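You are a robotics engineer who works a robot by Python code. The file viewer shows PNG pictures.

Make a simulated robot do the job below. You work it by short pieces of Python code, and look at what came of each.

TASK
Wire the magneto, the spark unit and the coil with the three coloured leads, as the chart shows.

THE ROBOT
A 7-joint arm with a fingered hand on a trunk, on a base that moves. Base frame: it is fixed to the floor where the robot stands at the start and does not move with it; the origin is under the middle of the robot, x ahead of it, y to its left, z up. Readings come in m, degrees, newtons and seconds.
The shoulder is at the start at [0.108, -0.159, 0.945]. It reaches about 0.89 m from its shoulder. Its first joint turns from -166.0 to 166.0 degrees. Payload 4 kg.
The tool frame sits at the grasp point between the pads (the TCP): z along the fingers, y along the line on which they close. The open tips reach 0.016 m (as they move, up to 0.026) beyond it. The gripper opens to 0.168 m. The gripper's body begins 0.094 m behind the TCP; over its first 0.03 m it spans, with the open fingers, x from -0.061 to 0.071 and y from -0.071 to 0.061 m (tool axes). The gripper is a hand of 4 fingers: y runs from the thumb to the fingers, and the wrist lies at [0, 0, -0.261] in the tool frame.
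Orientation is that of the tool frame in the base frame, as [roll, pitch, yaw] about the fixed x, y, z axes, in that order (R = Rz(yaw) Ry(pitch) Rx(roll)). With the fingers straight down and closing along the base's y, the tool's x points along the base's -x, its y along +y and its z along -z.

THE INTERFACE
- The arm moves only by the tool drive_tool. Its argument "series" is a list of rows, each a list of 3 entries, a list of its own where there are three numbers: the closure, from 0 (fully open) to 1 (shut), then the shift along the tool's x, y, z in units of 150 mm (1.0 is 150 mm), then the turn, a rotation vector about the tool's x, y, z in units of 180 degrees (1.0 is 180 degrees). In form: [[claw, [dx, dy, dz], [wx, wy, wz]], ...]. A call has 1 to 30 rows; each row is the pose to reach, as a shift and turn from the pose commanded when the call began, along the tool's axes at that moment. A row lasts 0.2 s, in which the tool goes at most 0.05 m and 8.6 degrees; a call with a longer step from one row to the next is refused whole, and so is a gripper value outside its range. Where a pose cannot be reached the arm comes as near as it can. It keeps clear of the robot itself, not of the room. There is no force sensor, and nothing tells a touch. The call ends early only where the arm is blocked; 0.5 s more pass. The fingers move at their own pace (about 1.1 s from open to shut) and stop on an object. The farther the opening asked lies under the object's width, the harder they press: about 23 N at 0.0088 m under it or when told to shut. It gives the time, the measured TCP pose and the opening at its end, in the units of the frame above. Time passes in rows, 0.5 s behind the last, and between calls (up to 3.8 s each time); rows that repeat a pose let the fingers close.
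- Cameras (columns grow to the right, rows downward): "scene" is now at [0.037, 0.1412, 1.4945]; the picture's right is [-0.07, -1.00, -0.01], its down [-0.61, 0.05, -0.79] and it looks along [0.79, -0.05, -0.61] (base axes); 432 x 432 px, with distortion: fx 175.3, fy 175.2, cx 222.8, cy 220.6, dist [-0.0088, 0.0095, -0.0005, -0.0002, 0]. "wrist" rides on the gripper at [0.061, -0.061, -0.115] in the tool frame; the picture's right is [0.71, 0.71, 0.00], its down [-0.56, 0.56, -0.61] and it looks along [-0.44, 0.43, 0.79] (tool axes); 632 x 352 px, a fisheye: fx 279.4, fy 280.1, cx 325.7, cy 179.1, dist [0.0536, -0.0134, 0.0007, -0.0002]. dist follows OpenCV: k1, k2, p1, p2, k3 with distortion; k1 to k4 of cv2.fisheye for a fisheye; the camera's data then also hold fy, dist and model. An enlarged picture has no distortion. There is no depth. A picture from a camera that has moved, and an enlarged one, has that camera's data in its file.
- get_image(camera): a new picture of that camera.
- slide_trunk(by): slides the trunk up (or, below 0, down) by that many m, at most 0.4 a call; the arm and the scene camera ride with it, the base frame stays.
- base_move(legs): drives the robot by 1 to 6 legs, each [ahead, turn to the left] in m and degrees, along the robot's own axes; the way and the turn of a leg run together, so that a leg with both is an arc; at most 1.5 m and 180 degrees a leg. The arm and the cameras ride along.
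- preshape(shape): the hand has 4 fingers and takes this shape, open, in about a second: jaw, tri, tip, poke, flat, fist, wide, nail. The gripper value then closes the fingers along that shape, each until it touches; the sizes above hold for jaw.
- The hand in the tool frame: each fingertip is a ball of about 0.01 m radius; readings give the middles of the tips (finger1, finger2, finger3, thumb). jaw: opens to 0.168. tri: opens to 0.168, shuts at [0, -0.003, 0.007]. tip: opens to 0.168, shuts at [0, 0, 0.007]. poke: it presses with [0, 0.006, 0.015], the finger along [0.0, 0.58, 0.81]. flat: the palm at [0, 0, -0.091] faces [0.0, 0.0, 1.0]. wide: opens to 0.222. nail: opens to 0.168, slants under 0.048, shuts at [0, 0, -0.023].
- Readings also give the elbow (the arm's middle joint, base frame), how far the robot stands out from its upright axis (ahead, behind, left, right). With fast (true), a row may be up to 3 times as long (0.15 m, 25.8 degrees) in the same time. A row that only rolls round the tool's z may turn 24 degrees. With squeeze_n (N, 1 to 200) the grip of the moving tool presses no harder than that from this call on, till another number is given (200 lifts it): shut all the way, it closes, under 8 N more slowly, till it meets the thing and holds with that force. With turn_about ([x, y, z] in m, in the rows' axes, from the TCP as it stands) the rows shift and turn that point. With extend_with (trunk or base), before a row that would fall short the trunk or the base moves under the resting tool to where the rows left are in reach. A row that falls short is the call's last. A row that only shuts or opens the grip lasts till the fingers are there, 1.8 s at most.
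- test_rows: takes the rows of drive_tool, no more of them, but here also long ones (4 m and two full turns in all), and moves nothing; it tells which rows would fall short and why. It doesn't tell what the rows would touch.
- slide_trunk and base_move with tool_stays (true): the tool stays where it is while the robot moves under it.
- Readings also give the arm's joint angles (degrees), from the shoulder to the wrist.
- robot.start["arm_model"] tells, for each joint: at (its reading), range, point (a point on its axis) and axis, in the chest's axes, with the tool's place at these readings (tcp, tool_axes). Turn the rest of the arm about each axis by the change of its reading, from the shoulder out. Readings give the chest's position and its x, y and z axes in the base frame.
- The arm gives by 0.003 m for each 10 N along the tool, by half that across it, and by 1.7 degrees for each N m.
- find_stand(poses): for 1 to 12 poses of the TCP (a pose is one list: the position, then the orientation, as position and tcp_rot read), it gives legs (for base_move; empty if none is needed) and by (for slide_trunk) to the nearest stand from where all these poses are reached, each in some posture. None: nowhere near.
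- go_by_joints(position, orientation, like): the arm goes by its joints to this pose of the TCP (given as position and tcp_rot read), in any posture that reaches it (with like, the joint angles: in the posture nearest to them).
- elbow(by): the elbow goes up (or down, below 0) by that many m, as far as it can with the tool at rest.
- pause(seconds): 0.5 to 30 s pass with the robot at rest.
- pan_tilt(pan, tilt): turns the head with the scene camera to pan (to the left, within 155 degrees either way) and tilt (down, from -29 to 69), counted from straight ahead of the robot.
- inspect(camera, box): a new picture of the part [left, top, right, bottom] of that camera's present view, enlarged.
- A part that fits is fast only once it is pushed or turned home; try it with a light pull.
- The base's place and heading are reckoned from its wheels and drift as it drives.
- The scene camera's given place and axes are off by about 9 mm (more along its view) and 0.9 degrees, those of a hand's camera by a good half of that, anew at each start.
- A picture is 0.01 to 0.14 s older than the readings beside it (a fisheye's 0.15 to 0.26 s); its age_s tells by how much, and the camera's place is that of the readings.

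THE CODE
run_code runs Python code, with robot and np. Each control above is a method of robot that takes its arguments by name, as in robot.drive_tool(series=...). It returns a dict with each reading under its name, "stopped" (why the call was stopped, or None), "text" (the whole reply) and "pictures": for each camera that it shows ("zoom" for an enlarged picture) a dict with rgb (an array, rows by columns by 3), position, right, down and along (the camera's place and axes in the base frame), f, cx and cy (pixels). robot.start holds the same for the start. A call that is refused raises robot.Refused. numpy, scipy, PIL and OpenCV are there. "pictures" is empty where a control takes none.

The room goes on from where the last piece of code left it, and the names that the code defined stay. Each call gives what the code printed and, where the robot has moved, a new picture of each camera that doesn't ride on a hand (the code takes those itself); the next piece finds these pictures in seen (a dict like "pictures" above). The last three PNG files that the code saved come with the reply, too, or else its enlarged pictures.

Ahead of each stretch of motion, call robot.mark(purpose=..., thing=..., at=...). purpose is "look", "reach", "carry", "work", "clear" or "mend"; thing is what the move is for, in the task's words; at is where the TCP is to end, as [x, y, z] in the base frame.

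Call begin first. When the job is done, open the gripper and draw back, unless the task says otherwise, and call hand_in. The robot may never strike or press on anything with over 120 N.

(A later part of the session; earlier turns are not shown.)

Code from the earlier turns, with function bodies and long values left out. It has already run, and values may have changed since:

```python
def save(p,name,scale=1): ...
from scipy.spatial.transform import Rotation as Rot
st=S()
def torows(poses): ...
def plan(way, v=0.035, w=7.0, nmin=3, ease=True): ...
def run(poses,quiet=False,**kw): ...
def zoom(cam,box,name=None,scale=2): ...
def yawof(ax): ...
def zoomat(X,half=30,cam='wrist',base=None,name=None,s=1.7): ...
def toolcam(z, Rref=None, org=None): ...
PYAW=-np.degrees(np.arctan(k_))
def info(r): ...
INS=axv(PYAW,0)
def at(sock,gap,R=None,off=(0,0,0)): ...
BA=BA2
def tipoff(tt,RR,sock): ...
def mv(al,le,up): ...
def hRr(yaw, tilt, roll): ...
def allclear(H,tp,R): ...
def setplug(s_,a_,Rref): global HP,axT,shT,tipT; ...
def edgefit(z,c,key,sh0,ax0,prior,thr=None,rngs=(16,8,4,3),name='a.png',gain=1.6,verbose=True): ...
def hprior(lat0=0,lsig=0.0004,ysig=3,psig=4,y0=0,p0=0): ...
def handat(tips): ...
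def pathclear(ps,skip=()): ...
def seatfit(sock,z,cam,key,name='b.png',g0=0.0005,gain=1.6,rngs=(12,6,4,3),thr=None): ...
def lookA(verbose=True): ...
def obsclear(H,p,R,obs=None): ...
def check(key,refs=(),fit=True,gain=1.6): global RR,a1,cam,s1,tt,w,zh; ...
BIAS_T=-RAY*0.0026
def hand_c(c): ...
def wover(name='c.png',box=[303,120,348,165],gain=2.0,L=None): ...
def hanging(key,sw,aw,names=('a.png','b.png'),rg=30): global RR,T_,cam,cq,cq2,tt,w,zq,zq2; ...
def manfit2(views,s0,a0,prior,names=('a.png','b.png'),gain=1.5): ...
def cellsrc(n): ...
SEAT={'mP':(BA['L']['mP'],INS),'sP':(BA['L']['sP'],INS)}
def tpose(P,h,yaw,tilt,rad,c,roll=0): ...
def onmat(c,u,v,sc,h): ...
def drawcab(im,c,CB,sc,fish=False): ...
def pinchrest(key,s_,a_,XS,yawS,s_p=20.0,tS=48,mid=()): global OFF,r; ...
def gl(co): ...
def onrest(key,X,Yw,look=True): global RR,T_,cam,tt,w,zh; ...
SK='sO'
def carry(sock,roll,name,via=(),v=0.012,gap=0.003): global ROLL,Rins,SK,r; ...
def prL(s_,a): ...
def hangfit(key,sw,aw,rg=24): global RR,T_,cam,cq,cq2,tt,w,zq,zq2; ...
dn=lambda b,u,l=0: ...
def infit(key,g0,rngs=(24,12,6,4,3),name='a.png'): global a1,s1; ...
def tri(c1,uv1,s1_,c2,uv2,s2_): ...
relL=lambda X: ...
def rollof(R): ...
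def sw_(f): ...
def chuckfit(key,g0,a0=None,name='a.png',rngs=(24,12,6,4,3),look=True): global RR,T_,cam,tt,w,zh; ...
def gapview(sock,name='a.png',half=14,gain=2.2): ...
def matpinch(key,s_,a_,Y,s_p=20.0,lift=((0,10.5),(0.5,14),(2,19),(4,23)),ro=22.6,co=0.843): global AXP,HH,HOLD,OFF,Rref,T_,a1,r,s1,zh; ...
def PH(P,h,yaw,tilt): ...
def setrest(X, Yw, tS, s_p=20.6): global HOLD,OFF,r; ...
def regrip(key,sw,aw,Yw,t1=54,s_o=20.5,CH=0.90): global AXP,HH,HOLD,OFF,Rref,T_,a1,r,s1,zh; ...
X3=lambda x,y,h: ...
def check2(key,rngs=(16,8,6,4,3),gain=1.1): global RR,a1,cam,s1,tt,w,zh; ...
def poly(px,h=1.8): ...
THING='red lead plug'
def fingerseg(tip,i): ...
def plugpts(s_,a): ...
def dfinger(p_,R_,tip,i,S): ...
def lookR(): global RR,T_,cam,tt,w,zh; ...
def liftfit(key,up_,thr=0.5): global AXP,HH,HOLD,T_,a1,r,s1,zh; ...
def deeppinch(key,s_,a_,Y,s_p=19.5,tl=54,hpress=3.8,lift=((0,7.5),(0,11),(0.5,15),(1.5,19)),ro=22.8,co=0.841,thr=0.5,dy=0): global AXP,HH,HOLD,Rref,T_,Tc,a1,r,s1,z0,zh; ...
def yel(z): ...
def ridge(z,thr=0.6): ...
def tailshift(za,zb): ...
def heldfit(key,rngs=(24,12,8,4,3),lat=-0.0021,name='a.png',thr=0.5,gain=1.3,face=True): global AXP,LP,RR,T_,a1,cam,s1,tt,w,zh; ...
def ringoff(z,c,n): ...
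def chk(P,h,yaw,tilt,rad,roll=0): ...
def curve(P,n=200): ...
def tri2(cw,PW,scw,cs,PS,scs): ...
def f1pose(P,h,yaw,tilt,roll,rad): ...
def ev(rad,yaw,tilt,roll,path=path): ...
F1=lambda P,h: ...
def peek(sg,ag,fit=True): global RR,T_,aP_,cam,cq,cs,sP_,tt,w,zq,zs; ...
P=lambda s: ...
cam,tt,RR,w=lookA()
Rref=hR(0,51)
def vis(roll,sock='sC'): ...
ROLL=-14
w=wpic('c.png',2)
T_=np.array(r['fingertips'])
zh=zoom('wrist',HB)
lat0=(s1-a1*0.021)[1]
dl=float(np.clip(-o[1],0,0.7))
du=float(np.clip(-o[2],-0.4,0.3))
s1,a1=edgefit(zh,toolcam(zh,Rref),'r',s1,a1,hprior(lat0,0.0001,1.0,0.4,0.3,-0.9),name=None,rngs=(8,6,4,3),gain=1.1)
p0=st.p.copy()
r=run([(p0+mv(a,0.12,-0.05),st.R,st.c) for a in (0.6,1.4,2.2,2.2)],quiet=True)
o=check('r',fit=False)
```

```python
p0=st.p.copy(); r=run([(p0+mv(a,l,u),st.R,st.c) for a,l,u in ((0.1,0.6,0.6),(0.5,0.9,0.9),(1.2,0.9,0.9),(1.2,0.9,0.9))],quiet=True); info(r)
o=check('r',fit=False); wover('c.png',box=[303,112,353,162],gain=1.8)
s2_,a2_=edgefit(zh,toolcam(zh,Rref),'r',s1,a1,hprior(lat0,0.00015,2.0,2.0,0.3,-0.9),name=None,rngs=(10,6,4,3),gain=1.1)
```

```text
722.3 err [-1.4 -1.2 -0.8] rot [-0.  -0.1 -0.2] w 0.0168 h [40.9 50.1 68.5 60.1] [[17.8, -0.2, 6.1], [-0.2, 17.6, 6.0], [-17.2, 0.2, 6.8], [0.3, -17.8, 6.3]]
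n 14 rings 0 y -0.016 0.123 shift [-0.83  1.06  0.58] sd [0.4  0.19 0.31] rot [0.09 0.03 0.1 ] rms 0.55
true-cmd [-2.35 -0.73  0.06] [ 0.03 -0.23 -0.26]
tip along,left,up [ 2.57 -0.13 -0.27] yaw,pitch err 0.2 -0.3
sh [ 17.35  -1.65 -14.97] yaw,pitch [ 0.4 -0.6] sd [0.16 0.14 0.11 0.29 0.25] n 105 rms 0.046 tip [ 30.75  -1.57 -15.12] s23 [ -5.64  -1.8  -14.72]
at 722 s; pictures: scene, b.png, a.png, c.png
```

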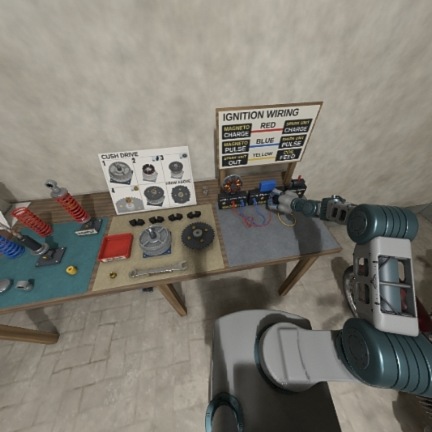

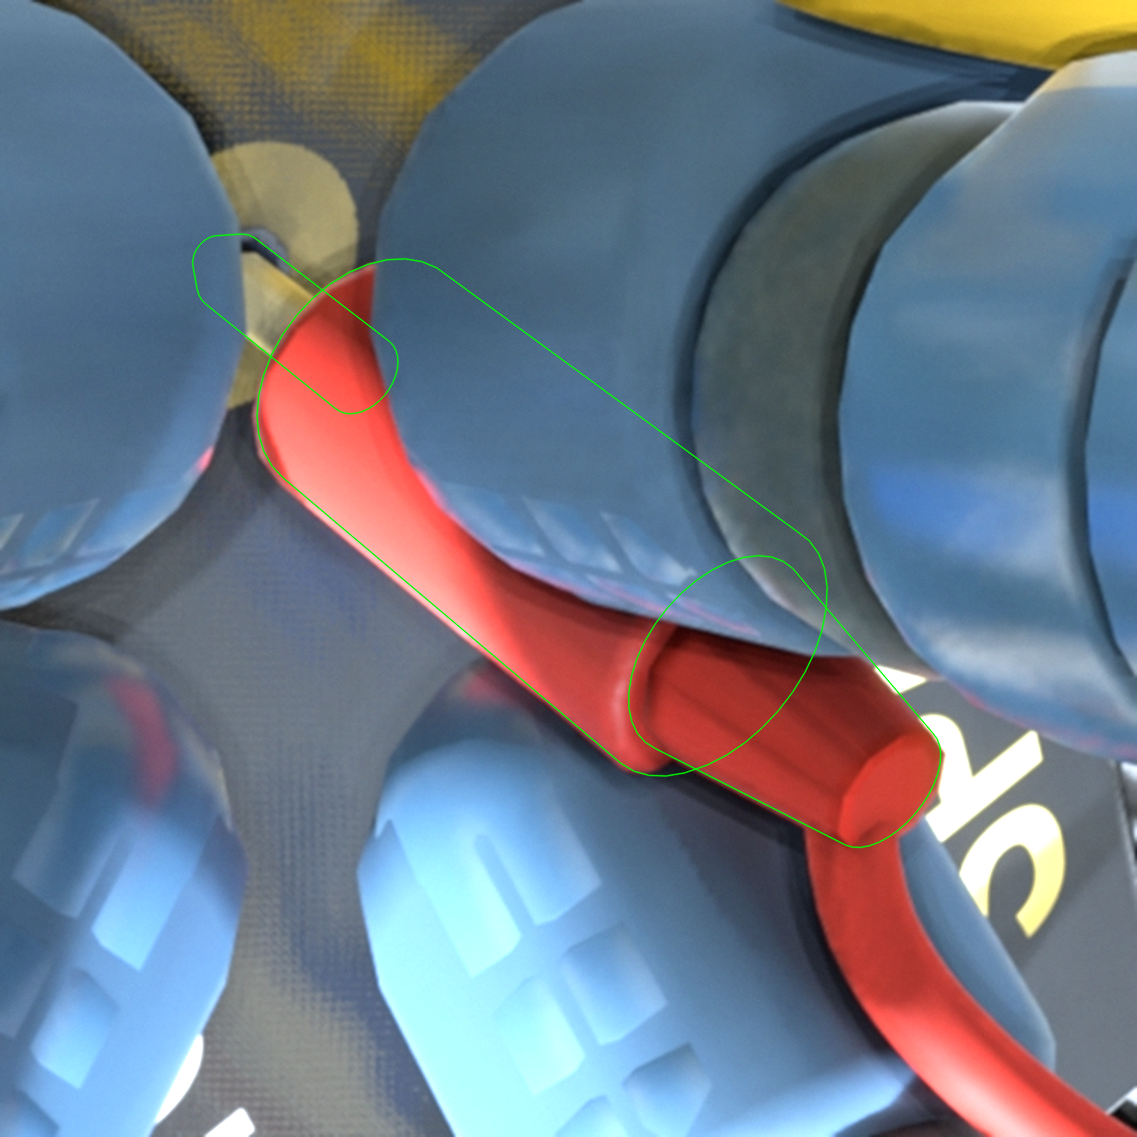

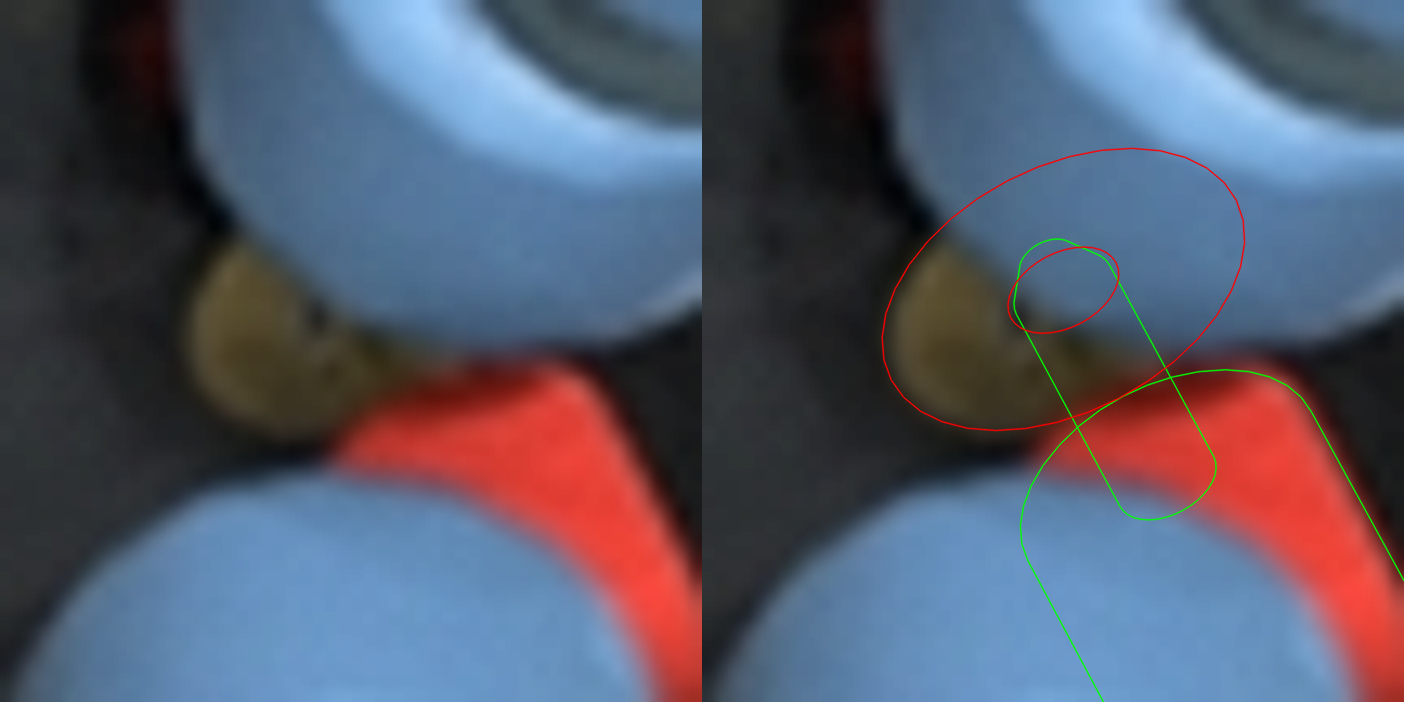

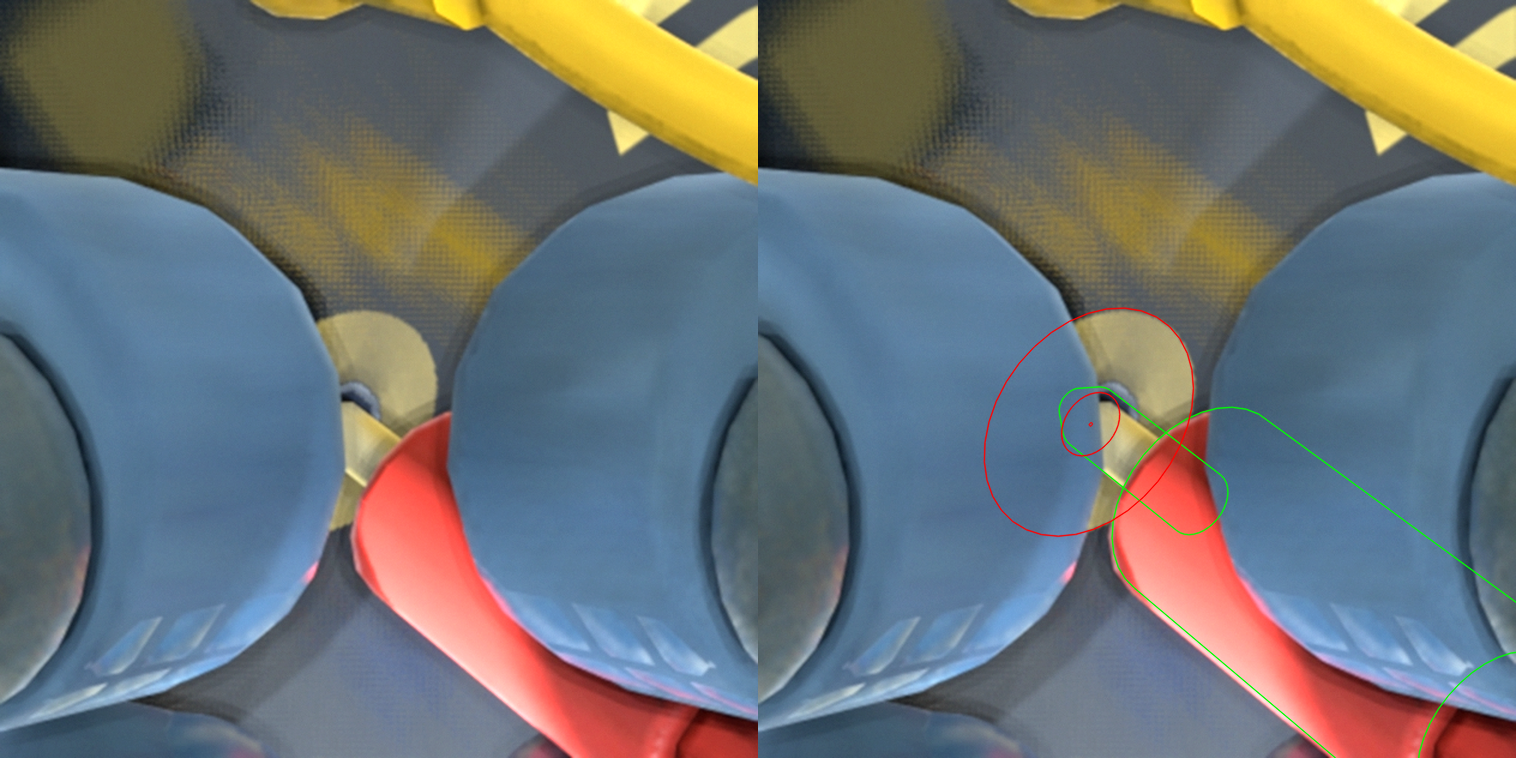

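```python
p0=st.p.copy()
rows=[(p0+mv(a,l,u),st.R,0.95) for a,l,u in ((0.4,0.15,-0.45),(1.1,0.3,-0.85),(2.6,0.3,-1.05),(4.3,0.3,-1.1),(6,0.3,-1.1),(7.4,0.3,-1.1),(7.4,0.3,-1.1))]
r=run(rows,quiet=True,squeeze_n=18); info(r)
s_,a_=chuckfit('r',7.0); print('true-cmd',((tt-st.p)*1e3).round(2), allclear(handat(T_+BIAS_T),tt,RR), obsclear(handat(T_+BIAS_T),tt,RR,SEAT)); save(w,'b.png',2)
```

```text
728.8 err [-5.8 -0.3 -1.9] rot [ 0.   0.1 -0.2] w 0.016 h [39.5 48.  61.  58.2] [[16.8, 0.3, 5.9], [-0.2, 17.6, 6.0], [-7.0, -0.3, 1.5], [0.0, -11.2, 2.3]]
n 14 rings 0 y -0.016 0.123 shift [-1.1   0.03  0.74] sd [0.4  0.21 0.3 ] rot [0.05 0.01 0.01] rms 0.77
true-cmd [-4.9  -0.07 -0.33] [ 0.09  0.09 -0.2 ]
sh [1050.66   44.05  847.37] yaw,pitch [-1.6  1.3] sd [0.44 0.29 0.11 0.88 0.43] n 68 rms 0.043 tip [1064.05   43.68  847.66] s23 [1027.67   44.69  846.86]
gap 7.05 yaw,pitch err -0.5 1.3 balls s [np.float64(20.2), np.float64(20.2), np.float64(13.8), np.float64(11.6)]
true-cmd [-4.9  -0.07 -0.33] {'sp': np.float64(8.3)} {'mP': 117.1, 'sP': 56.2, 'sO': 15.3, 'cF': 63.9, 'mC': 162.4}
at 731 s; pictures: scene, a.png, b.png
```

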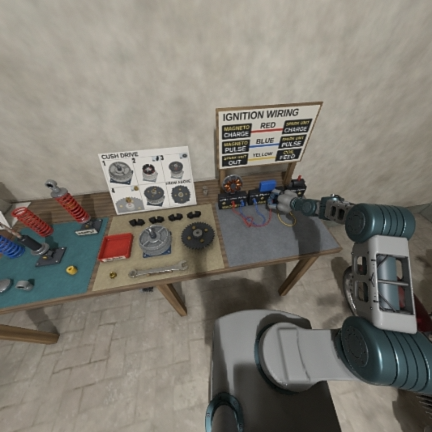

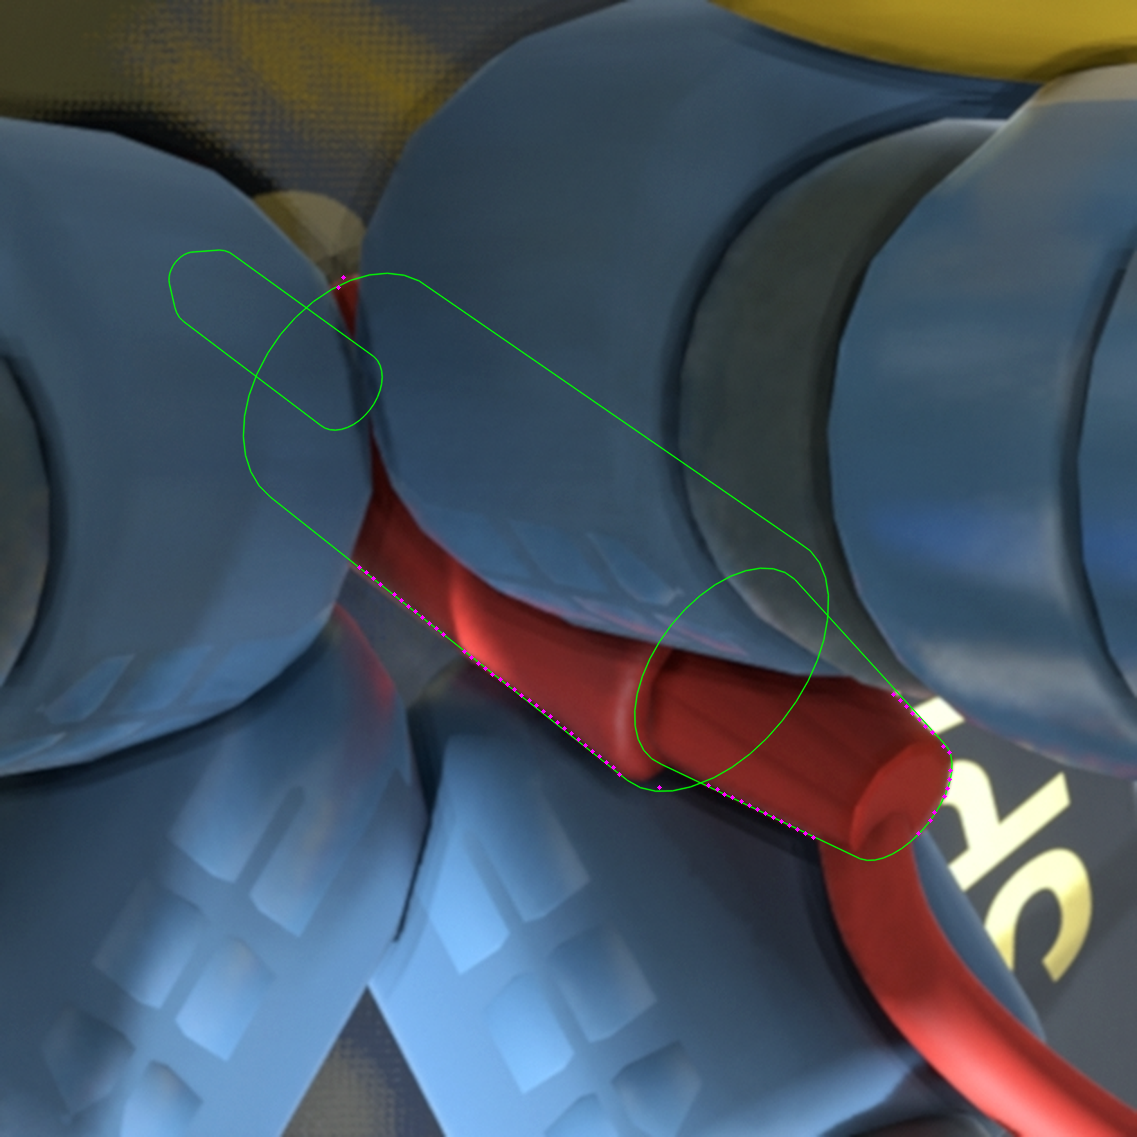

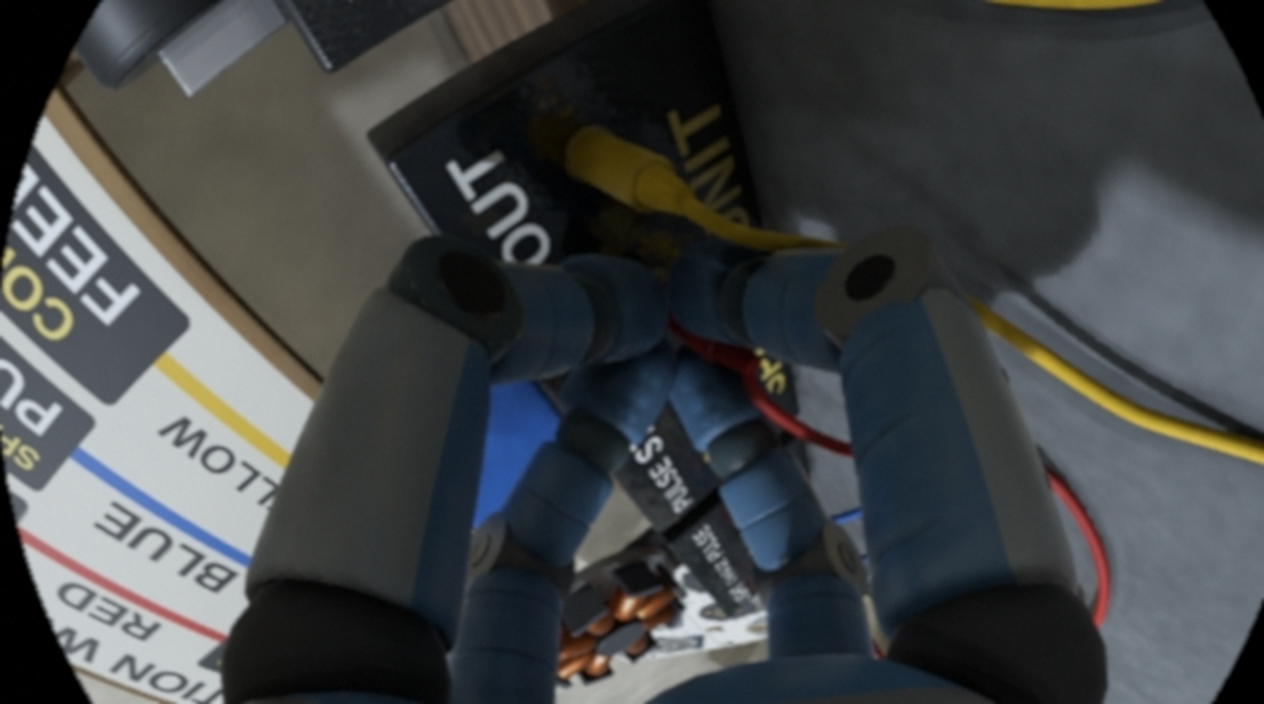

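```python
p0=st.p.copy()
r=run([(p0+mv(a,0,0.35*min(1,a/3)),st.R,0.95) for a in (1,2.6,4.4,6.2,8,9.6,10.6,10.6)],quiet=True,squeeze_n=18); info(r)
s_,a_=chuckfit('r',0.4); print('true-cmd',((tt-st.p)*1e3).round(2), allclear(handat(T_+BIAS_T),tt,RR), obsclear(handat(T_+BIAS_T),tt,RR,SEAT)['sO']); save(w,'b.png',2)
```

```text
734.9 err [-8.9 -1.8 -0.6] rot [ 0.   0.5 -0.3] w 0.0161 h [41.1 49.6 62.6 59.8] [[16.8, 0.3, 5.9], [-0.2, 17.6, 6.0], [-7.0, -0.3, 1.5], [0.0, -11.2, 2.3]]
n 14 rings 0 y -0.016 0.123 shift [-0.92  0.89 -0.56] sd [0.4  0.23 0.33] rot [0.04 0.02 0.1 ] rms 0.56
true-cmd [-8.63 -0.57 -0.2 ] [ 0.2   0.52 -0.03]
sh [1057.48   43.94  847.75] yaw,pitch [-1.7  1.1] sd [0.37 0.28 0.12 0.91 0.42] n 74 rms 0.058 tip [1070.88   43.55  848.01] s23 [1034.5    44.62  847.31]
gap 0.23 yaw,pitch err -0.6 1.1 balls s [np.float64(20.2), np.float64(20.3), np.float64(13.8), np.float64(11.5)]
true-cmd [-8.63 -0.57 -0.2 ] {'sp': np.float64(1.3), 'blue': np.float64(15.5)} 11.8
at 737 s; pictures: scene, a.png, b.png
```

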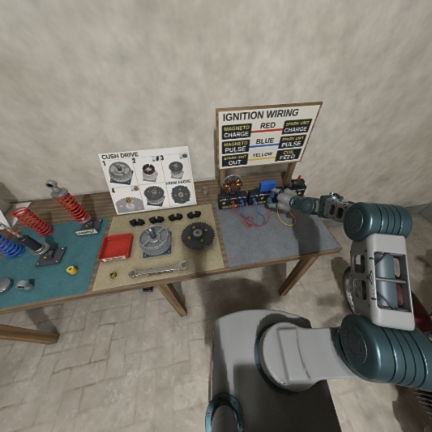

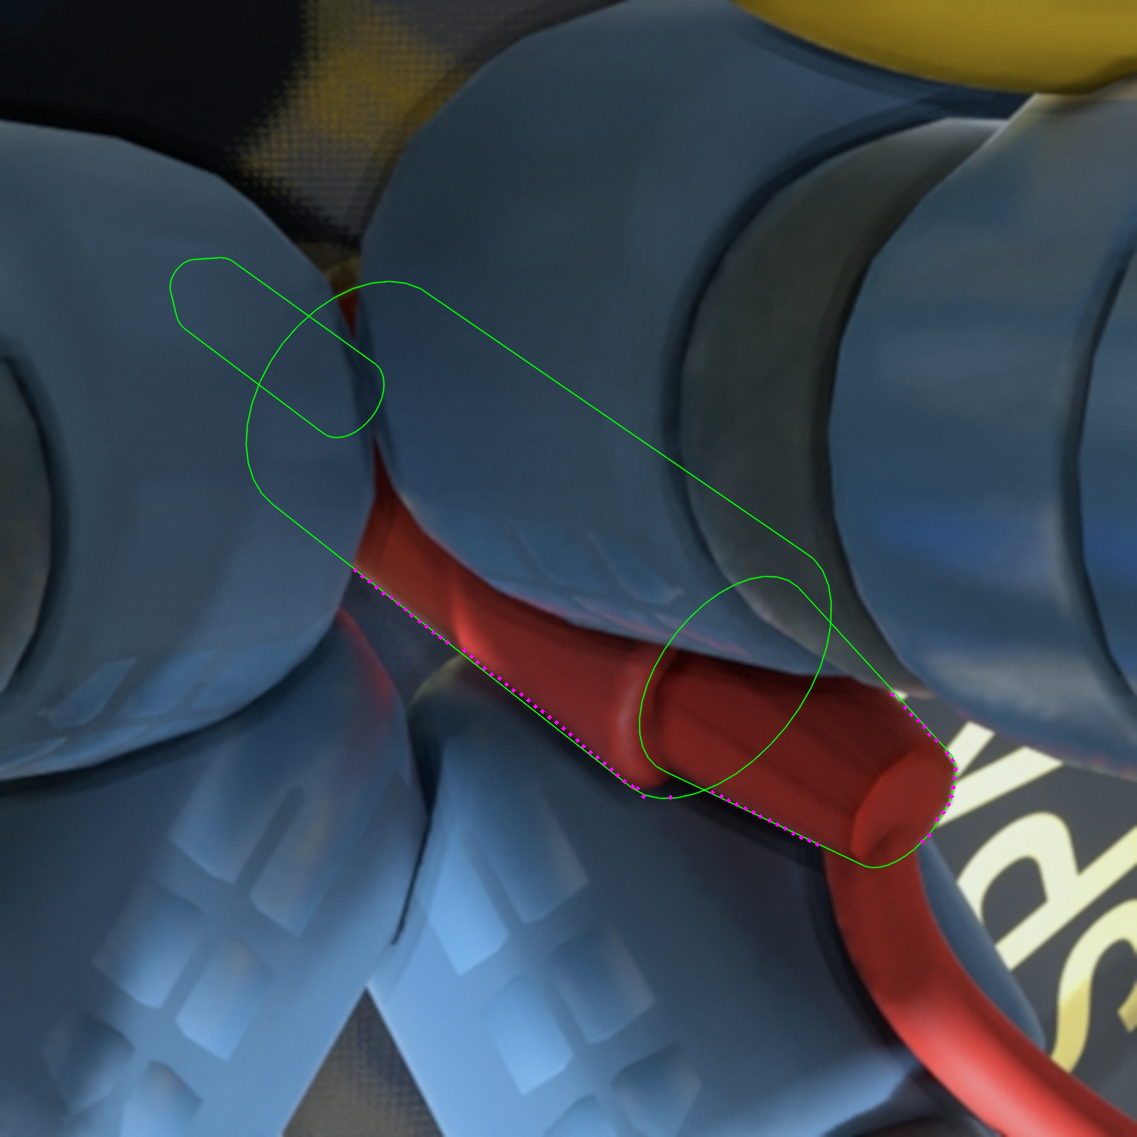

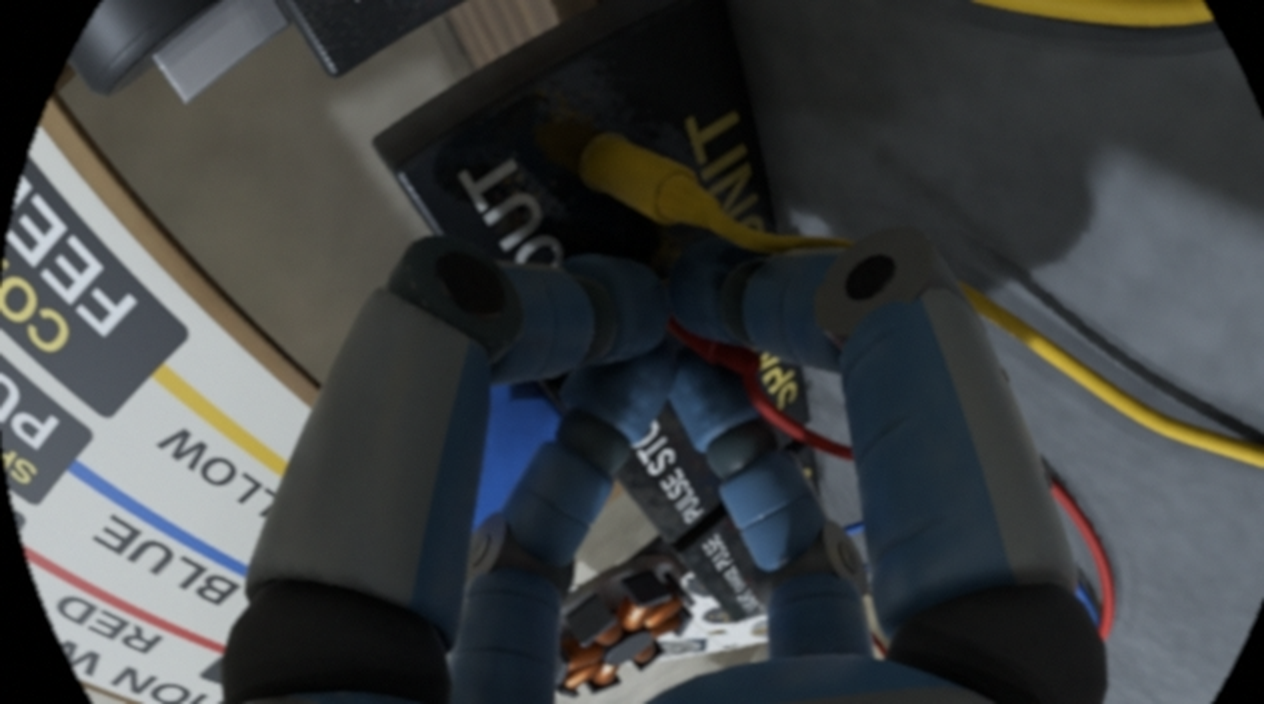

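```python
p0=st.p.copy(); tB=tt.copy()
r=run([(p0+mv(a,0,0),st.R,0.95) for a in (0.6,1.0,1.0)],quiet=True); info(r)
s_,a_=chuckfit('r',0.2,name='b.png'); print('true-cmd',((tt-st.p)*1e3).round(2),'hand advanced',round((tt-tB)@INS*1e3,2), allclear(handat(T_+BIAS_T),tt,RR)); lag=-(tt-st.p)@INS*1e3; tA=tt.copy()
assert (BA['L']['sC']-s_)@INS<0.0007
p0=st.p.copy(); back=lag-0.8+2.0
robot.mark(purpose='work',thing=THING+', light pull',at=list(p0+mv(-back,0,0)))
r=run([(p0+mv(-back*f,0,0.2*f),st.R,st.c) for f in (0.25,0.6,0.9,1,1)],quiet=True); info(r)
s_,a_=chuckfit('r',0.2); print('hand moved back',round(-(tt-tA)@INS*1e3,2),'true-cmd',((tt-st.p)*1e3).round(2))
```

```text
740.0 err [-9.7 -2.  -0.5] rot [ 0.2  0.6 -0.2] w 0.0161 h [41.2 49.7 62.7 59.1] [[16.8, 0.3, 5.9], [-0.2, 17.6, 6.0], [-7.0, -0.3, 1.5], [0.1, -10.3, 3.1]]
n 14 rings 0 y -0.016 0.123 shift [-0.89  0.85 -0.57] sd [0.4  0.23 0.33] rot [ 0.03 -0.    0.13] rms 0.57
true-cmd [-9.5  -0.75 -0.12] [0.22 0.66 0.05]
sh [1057.61   43.92  847.73] yaw,pitch [-1.7  1. ] sd [0.37 0.28 0.13 0.92 0.44] n 71 rms 0.06 tip [1071.     43.52  847.95] s23 [1034.63   44.6   847.34]
gap 0.1 yaw,pitch err -0.6 1.0 balls s [np.float64(20.2), np.float64(20.3), np.float64(13.8), np.float64(11.3)]
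true-cmd [-9.5  -0.75 -0.12] hand advanced 0.13 {'sp': np.float64(0.9), 'blue': np.float64(15.3)}
743.6 err [-0.8 -1.1  0.2] rot [-0.1 -0.1 -0.3] w 0.0161 h [42.1 50.5 63.6 60. ] [[16.8, 0.3, 5.9], [-0.2, 17.6, 6.0], [-7.0, -0.3, 1.5], [0.3, -11.2, 3.4]]
n 15 rings 0 y -0.016 0.123 shift [-0.46  0.64  1.43] sd [0.4  0.26 0.32] rot [ 0.12 -0.02  0.06] rms 0.68
true-cmd [ 0.08 -0.49  0.24] [-0.04 -0.06 -0.3 ]
sh [1057.55   43.92  847.84] yaw,pitch [-2.1  0.1] sd [0.36 0.26 0.12 0.72 0.38] n 70 rms 0.063 tip [1070.95   43.43  847.88] s23 [1034.57   44.76  847.78]
gap 0.15 yaw,pitch err -1.0 0.1 balls s [np.float64(21.0), np.float64(21.4), np.float64(15.2), np.float64(12.0)]
hand moved back 1.11 true-cmd [ 0.08 -0.49  0.24]
at 746 s; pictures: scene, b.png, a.png
```

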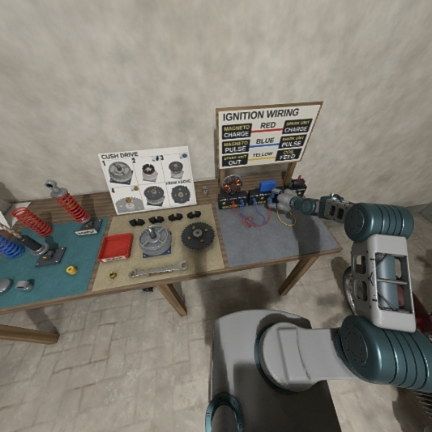

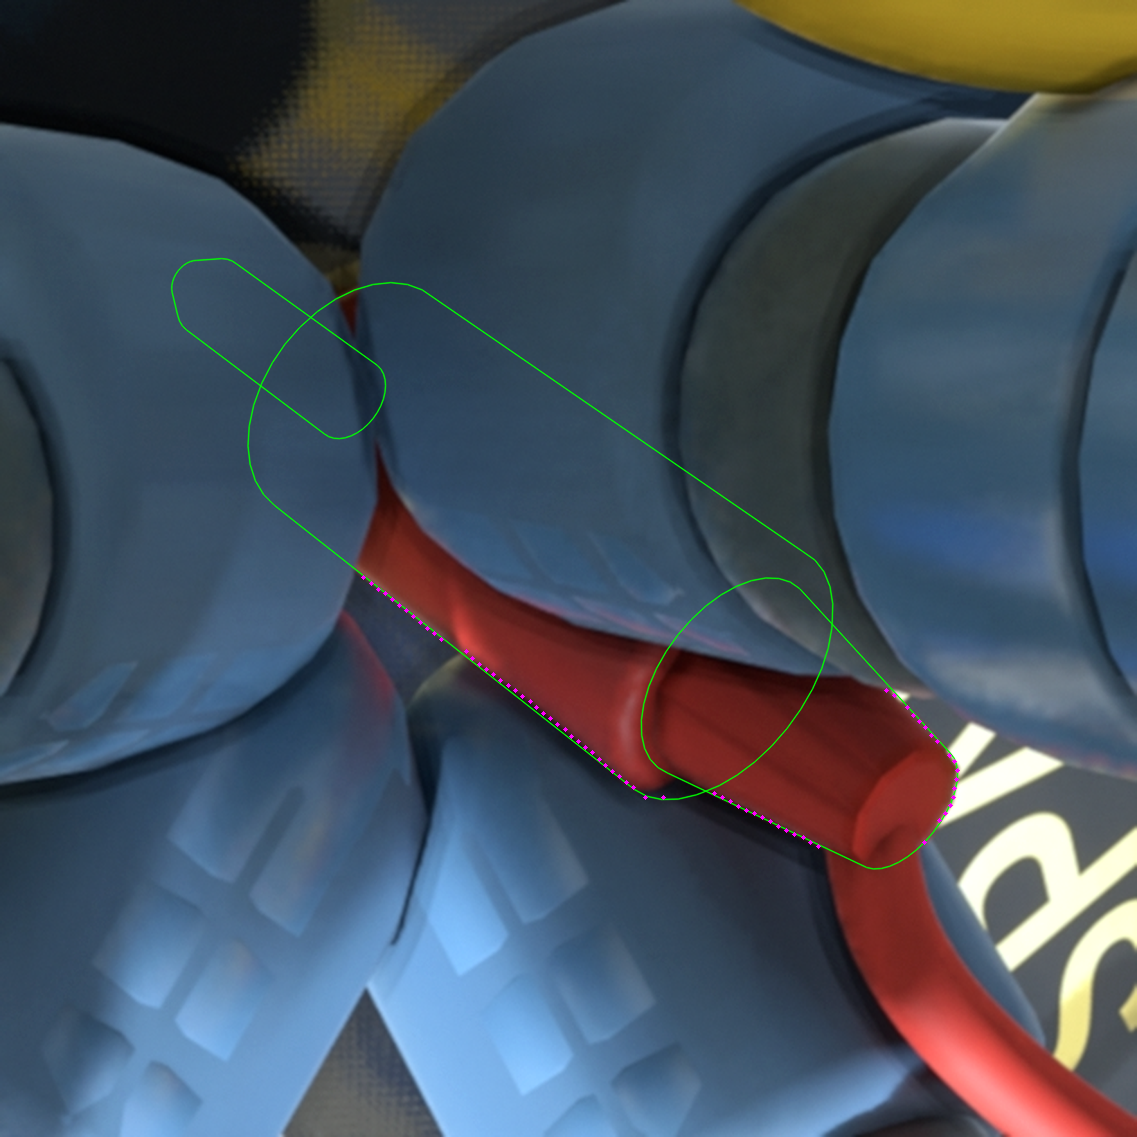

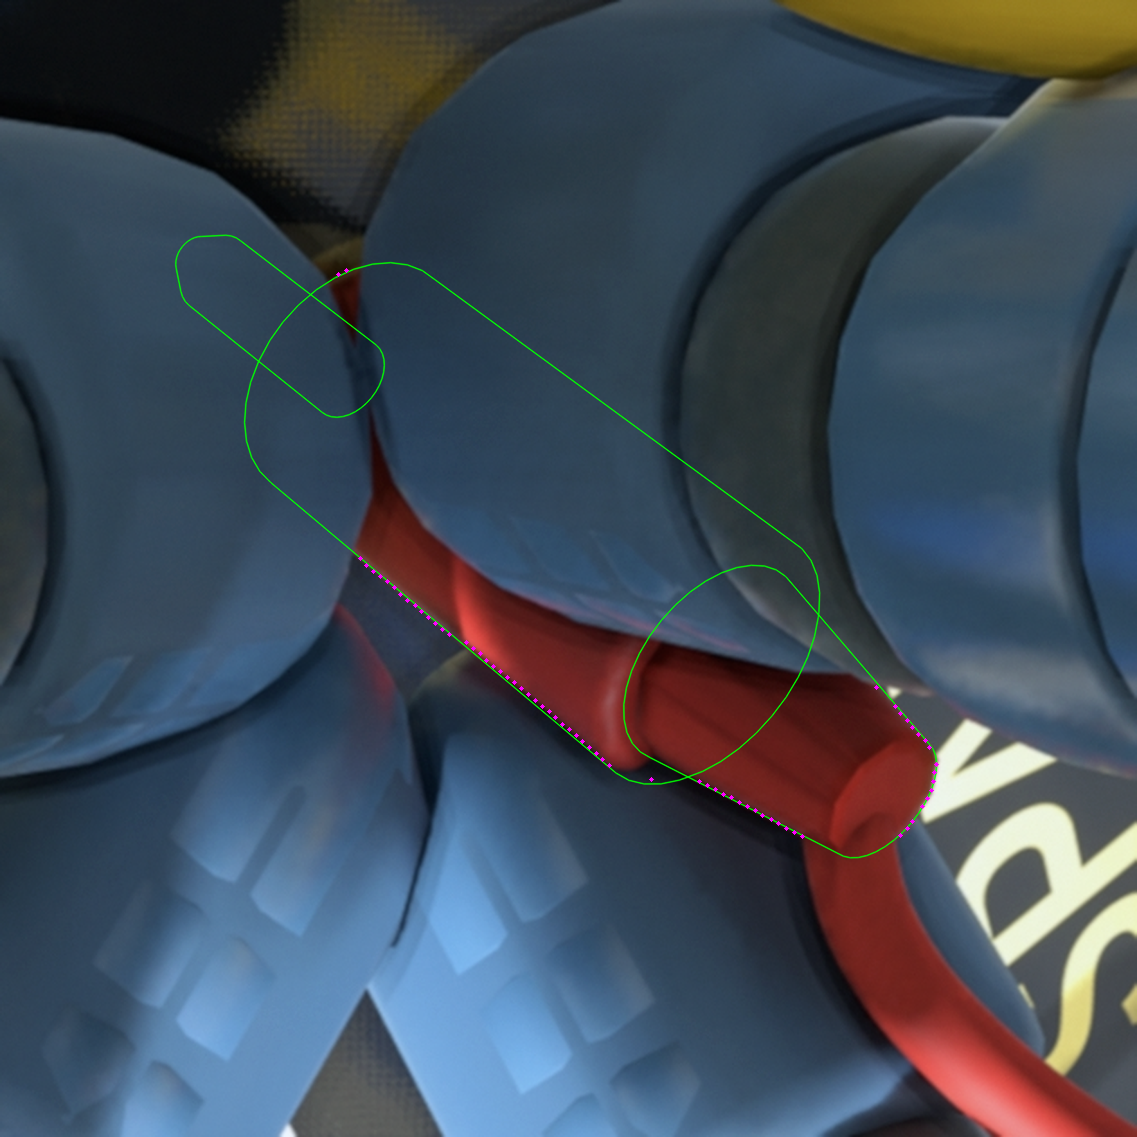

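```python
up=Rot.from_euler('z',PYAW,degrees=True).apply(Rot.from_euler('x',-ROLL,degrees=True).apply([0,0,1.])); p=st.p.copy(); HOLD=None; cR=0.81
rows=[(p+mv(-b,0,0)+up*u*1e-3,st.R,cR) for b,u in ((1.5,0),(6.5,0.3),(10.5,3),(13.5,9),(17,18),(22,28),(26,34))]
S2=dict(SEAT); S2['sC']=(BA['L']['sC'],INS)
for q in rows: print({k:float(v) for k,v in allclear(hand_c(cR),q[0]+(tt-st.p),q[1]).items()},{k:v for k,v in obsclear(hand_c(cR),q[0]+(tt-st.p),q[1],S2).items() if v<15})
robot.mark(purpose='clear',thing=THING,at=list(rows[-1][0]))
r=run(rows,quiet=True,squeeze_n=200); info(r)
cam,tt,RR,w=lookA(); T_=np.array(r['fingertips']); save(w,'c.png',2)
zS=zoom('scene',[230,175,320,265],'b.png',2.8)
```

```text
{'table': 19.3, 'sp': -5.5, 'blue': 4.1} {'sO': 11.6, 'sC': 1.3}
{'table': 19.6, 'sp': -0.5, 'blue': 8.3} {'sO': 11.7, 'sC': 2.8}
{'sp': 3.5, 'blue': 11.2} {'sO': 12.9, 'sC': 2.6}
{'sp': 6.5, 'blue': 13.5} {'sO': 12.9, 'sC': 3.8}
{'sp': 10.0, 'blue': 17.0} {'sO': 12.2, 'sC': 9.0}
{'sp': 15.6} {}
{} {}
747.9 err [-2.  -0.1  1.3] rot [-0.  -0.1 -0.3] w 0.032 h [ 67.7  80.7 108.2  95.5] [[25.7, 0.3, 6.2], [-0.4, 25.2, 7.2], [-25.2, -0.4, 7.3], [0.1, -24.3, 6.3]]
n 24 rings 0 y -0.016 0.098 shift [ 1.31  1.41 -0.91] sd [0.45 0.24 0.32] rot [ 0.11  0.05 -0.1 ] rms 0.48
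true-cmd [ 0.23  1.7  -0.38] [ 0.16 -0.   -0.4 ]
at 748 s; pictures: scene, c.png, b.png
```

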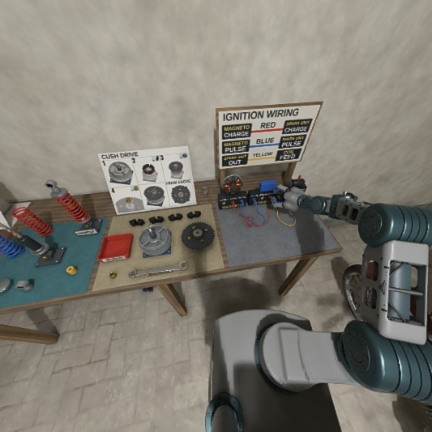

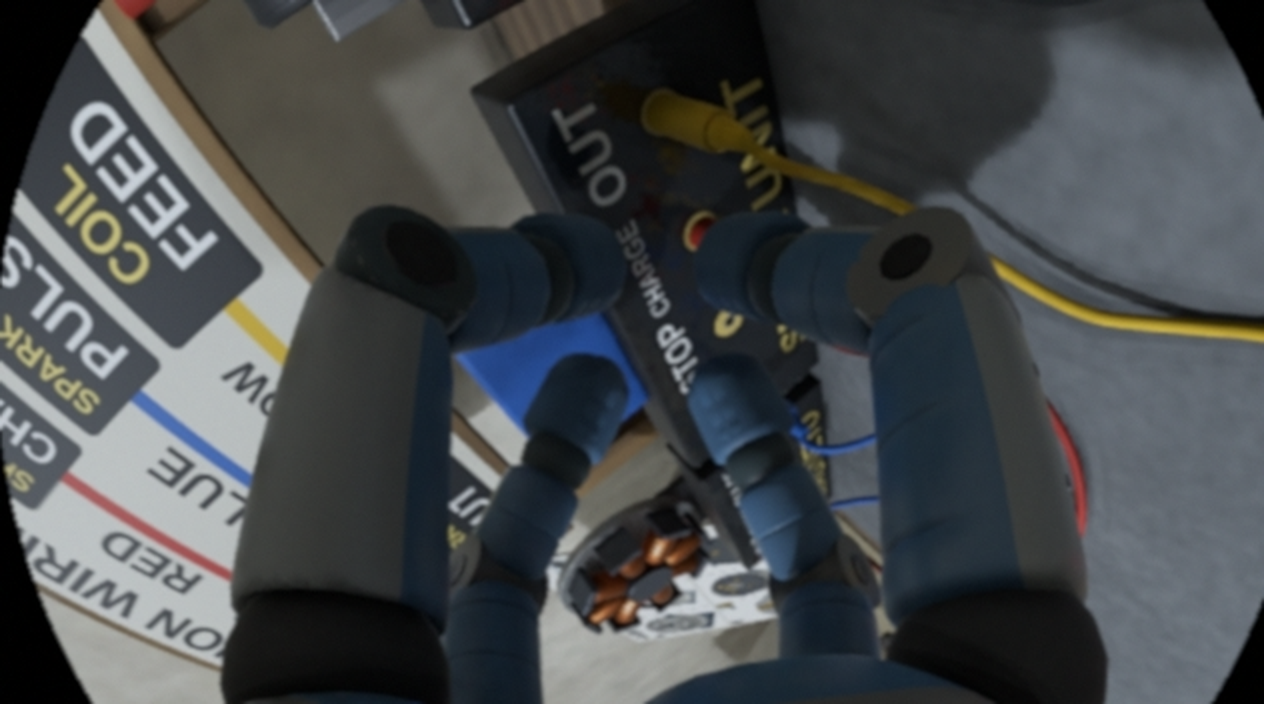

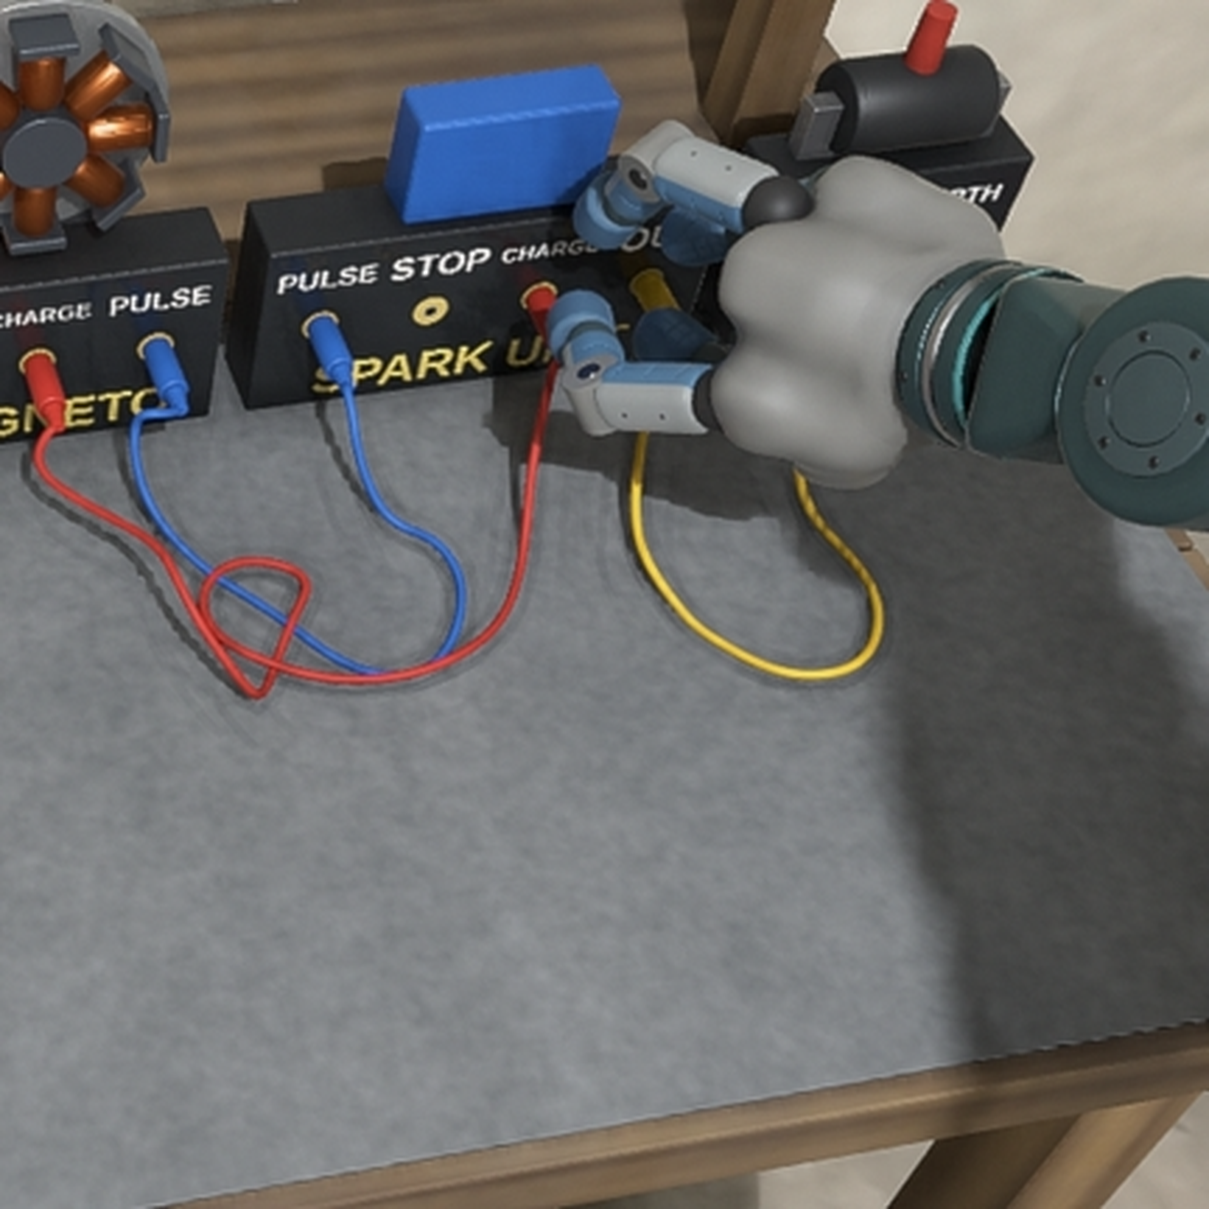

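```python
SEAT['sC']=(BA['L']['sC'],INS); gapview('sC','a.png'); gapview('sO','b.png',half=20)
z=zoomat(BA['L']['sO']-INS*0.012,45,'wrist',w)
try: seatfit('sO',z,cam,'y',name=None)
except Exception as ex: print(ex)
print(r['elbow'],r['joint angles'],st.p)
way=[(st.p+np.array([-0.035,-0.012,0.028]),hRr(-3,54,-17),0.74),(np.array([0.925,-0.015,0.955]),hRr(-7,50,-9),0.35),(np.array([0.885,-0.055,0.995]),hRr(-12,46,0),0.0)]
ps=plan(way,v=0.028,w=6); print(len(ps),[min([99]+[float(v) for v in allclear(hand_c(c),p,R).values()]) for p,R,c in ps],[min(obsclear(hand_c(c),p,R,SEAT).values()) for p,R,c in ps],pathclear(ps))
print(robot.test_rows(series=torows(ps))['text'][:600])
```

```text
shoulder along,left,up [-0.98 -0.17  0.28] yaw,pitch 0.7 -0.3
[0.5735, 0.0309, 1.1932] [92.6, -82.9, 47.4, 86.1, -28.6, -6.6, -132.9] [1.0134 0.0297 0.8935]
9 [99, 99, 99, 99, 99, 99, 99, 99, 99] [25.6, 41.6, 65.2, 92.4, 117.5, 138.5, 158.7, 172.5, 178.4] (np.float64(26.8), 'sp', 0)
every row is in reach
fingertips at the last pose, as now bent (base frame): [[0.872, -0.072, 0.977], [0.88, -0.037, 0.978], [0.904, -0.042, 1.003], [0.896, -0.077, 1.004]]
at 748 s; pictures: scene, a.png, b.png
```

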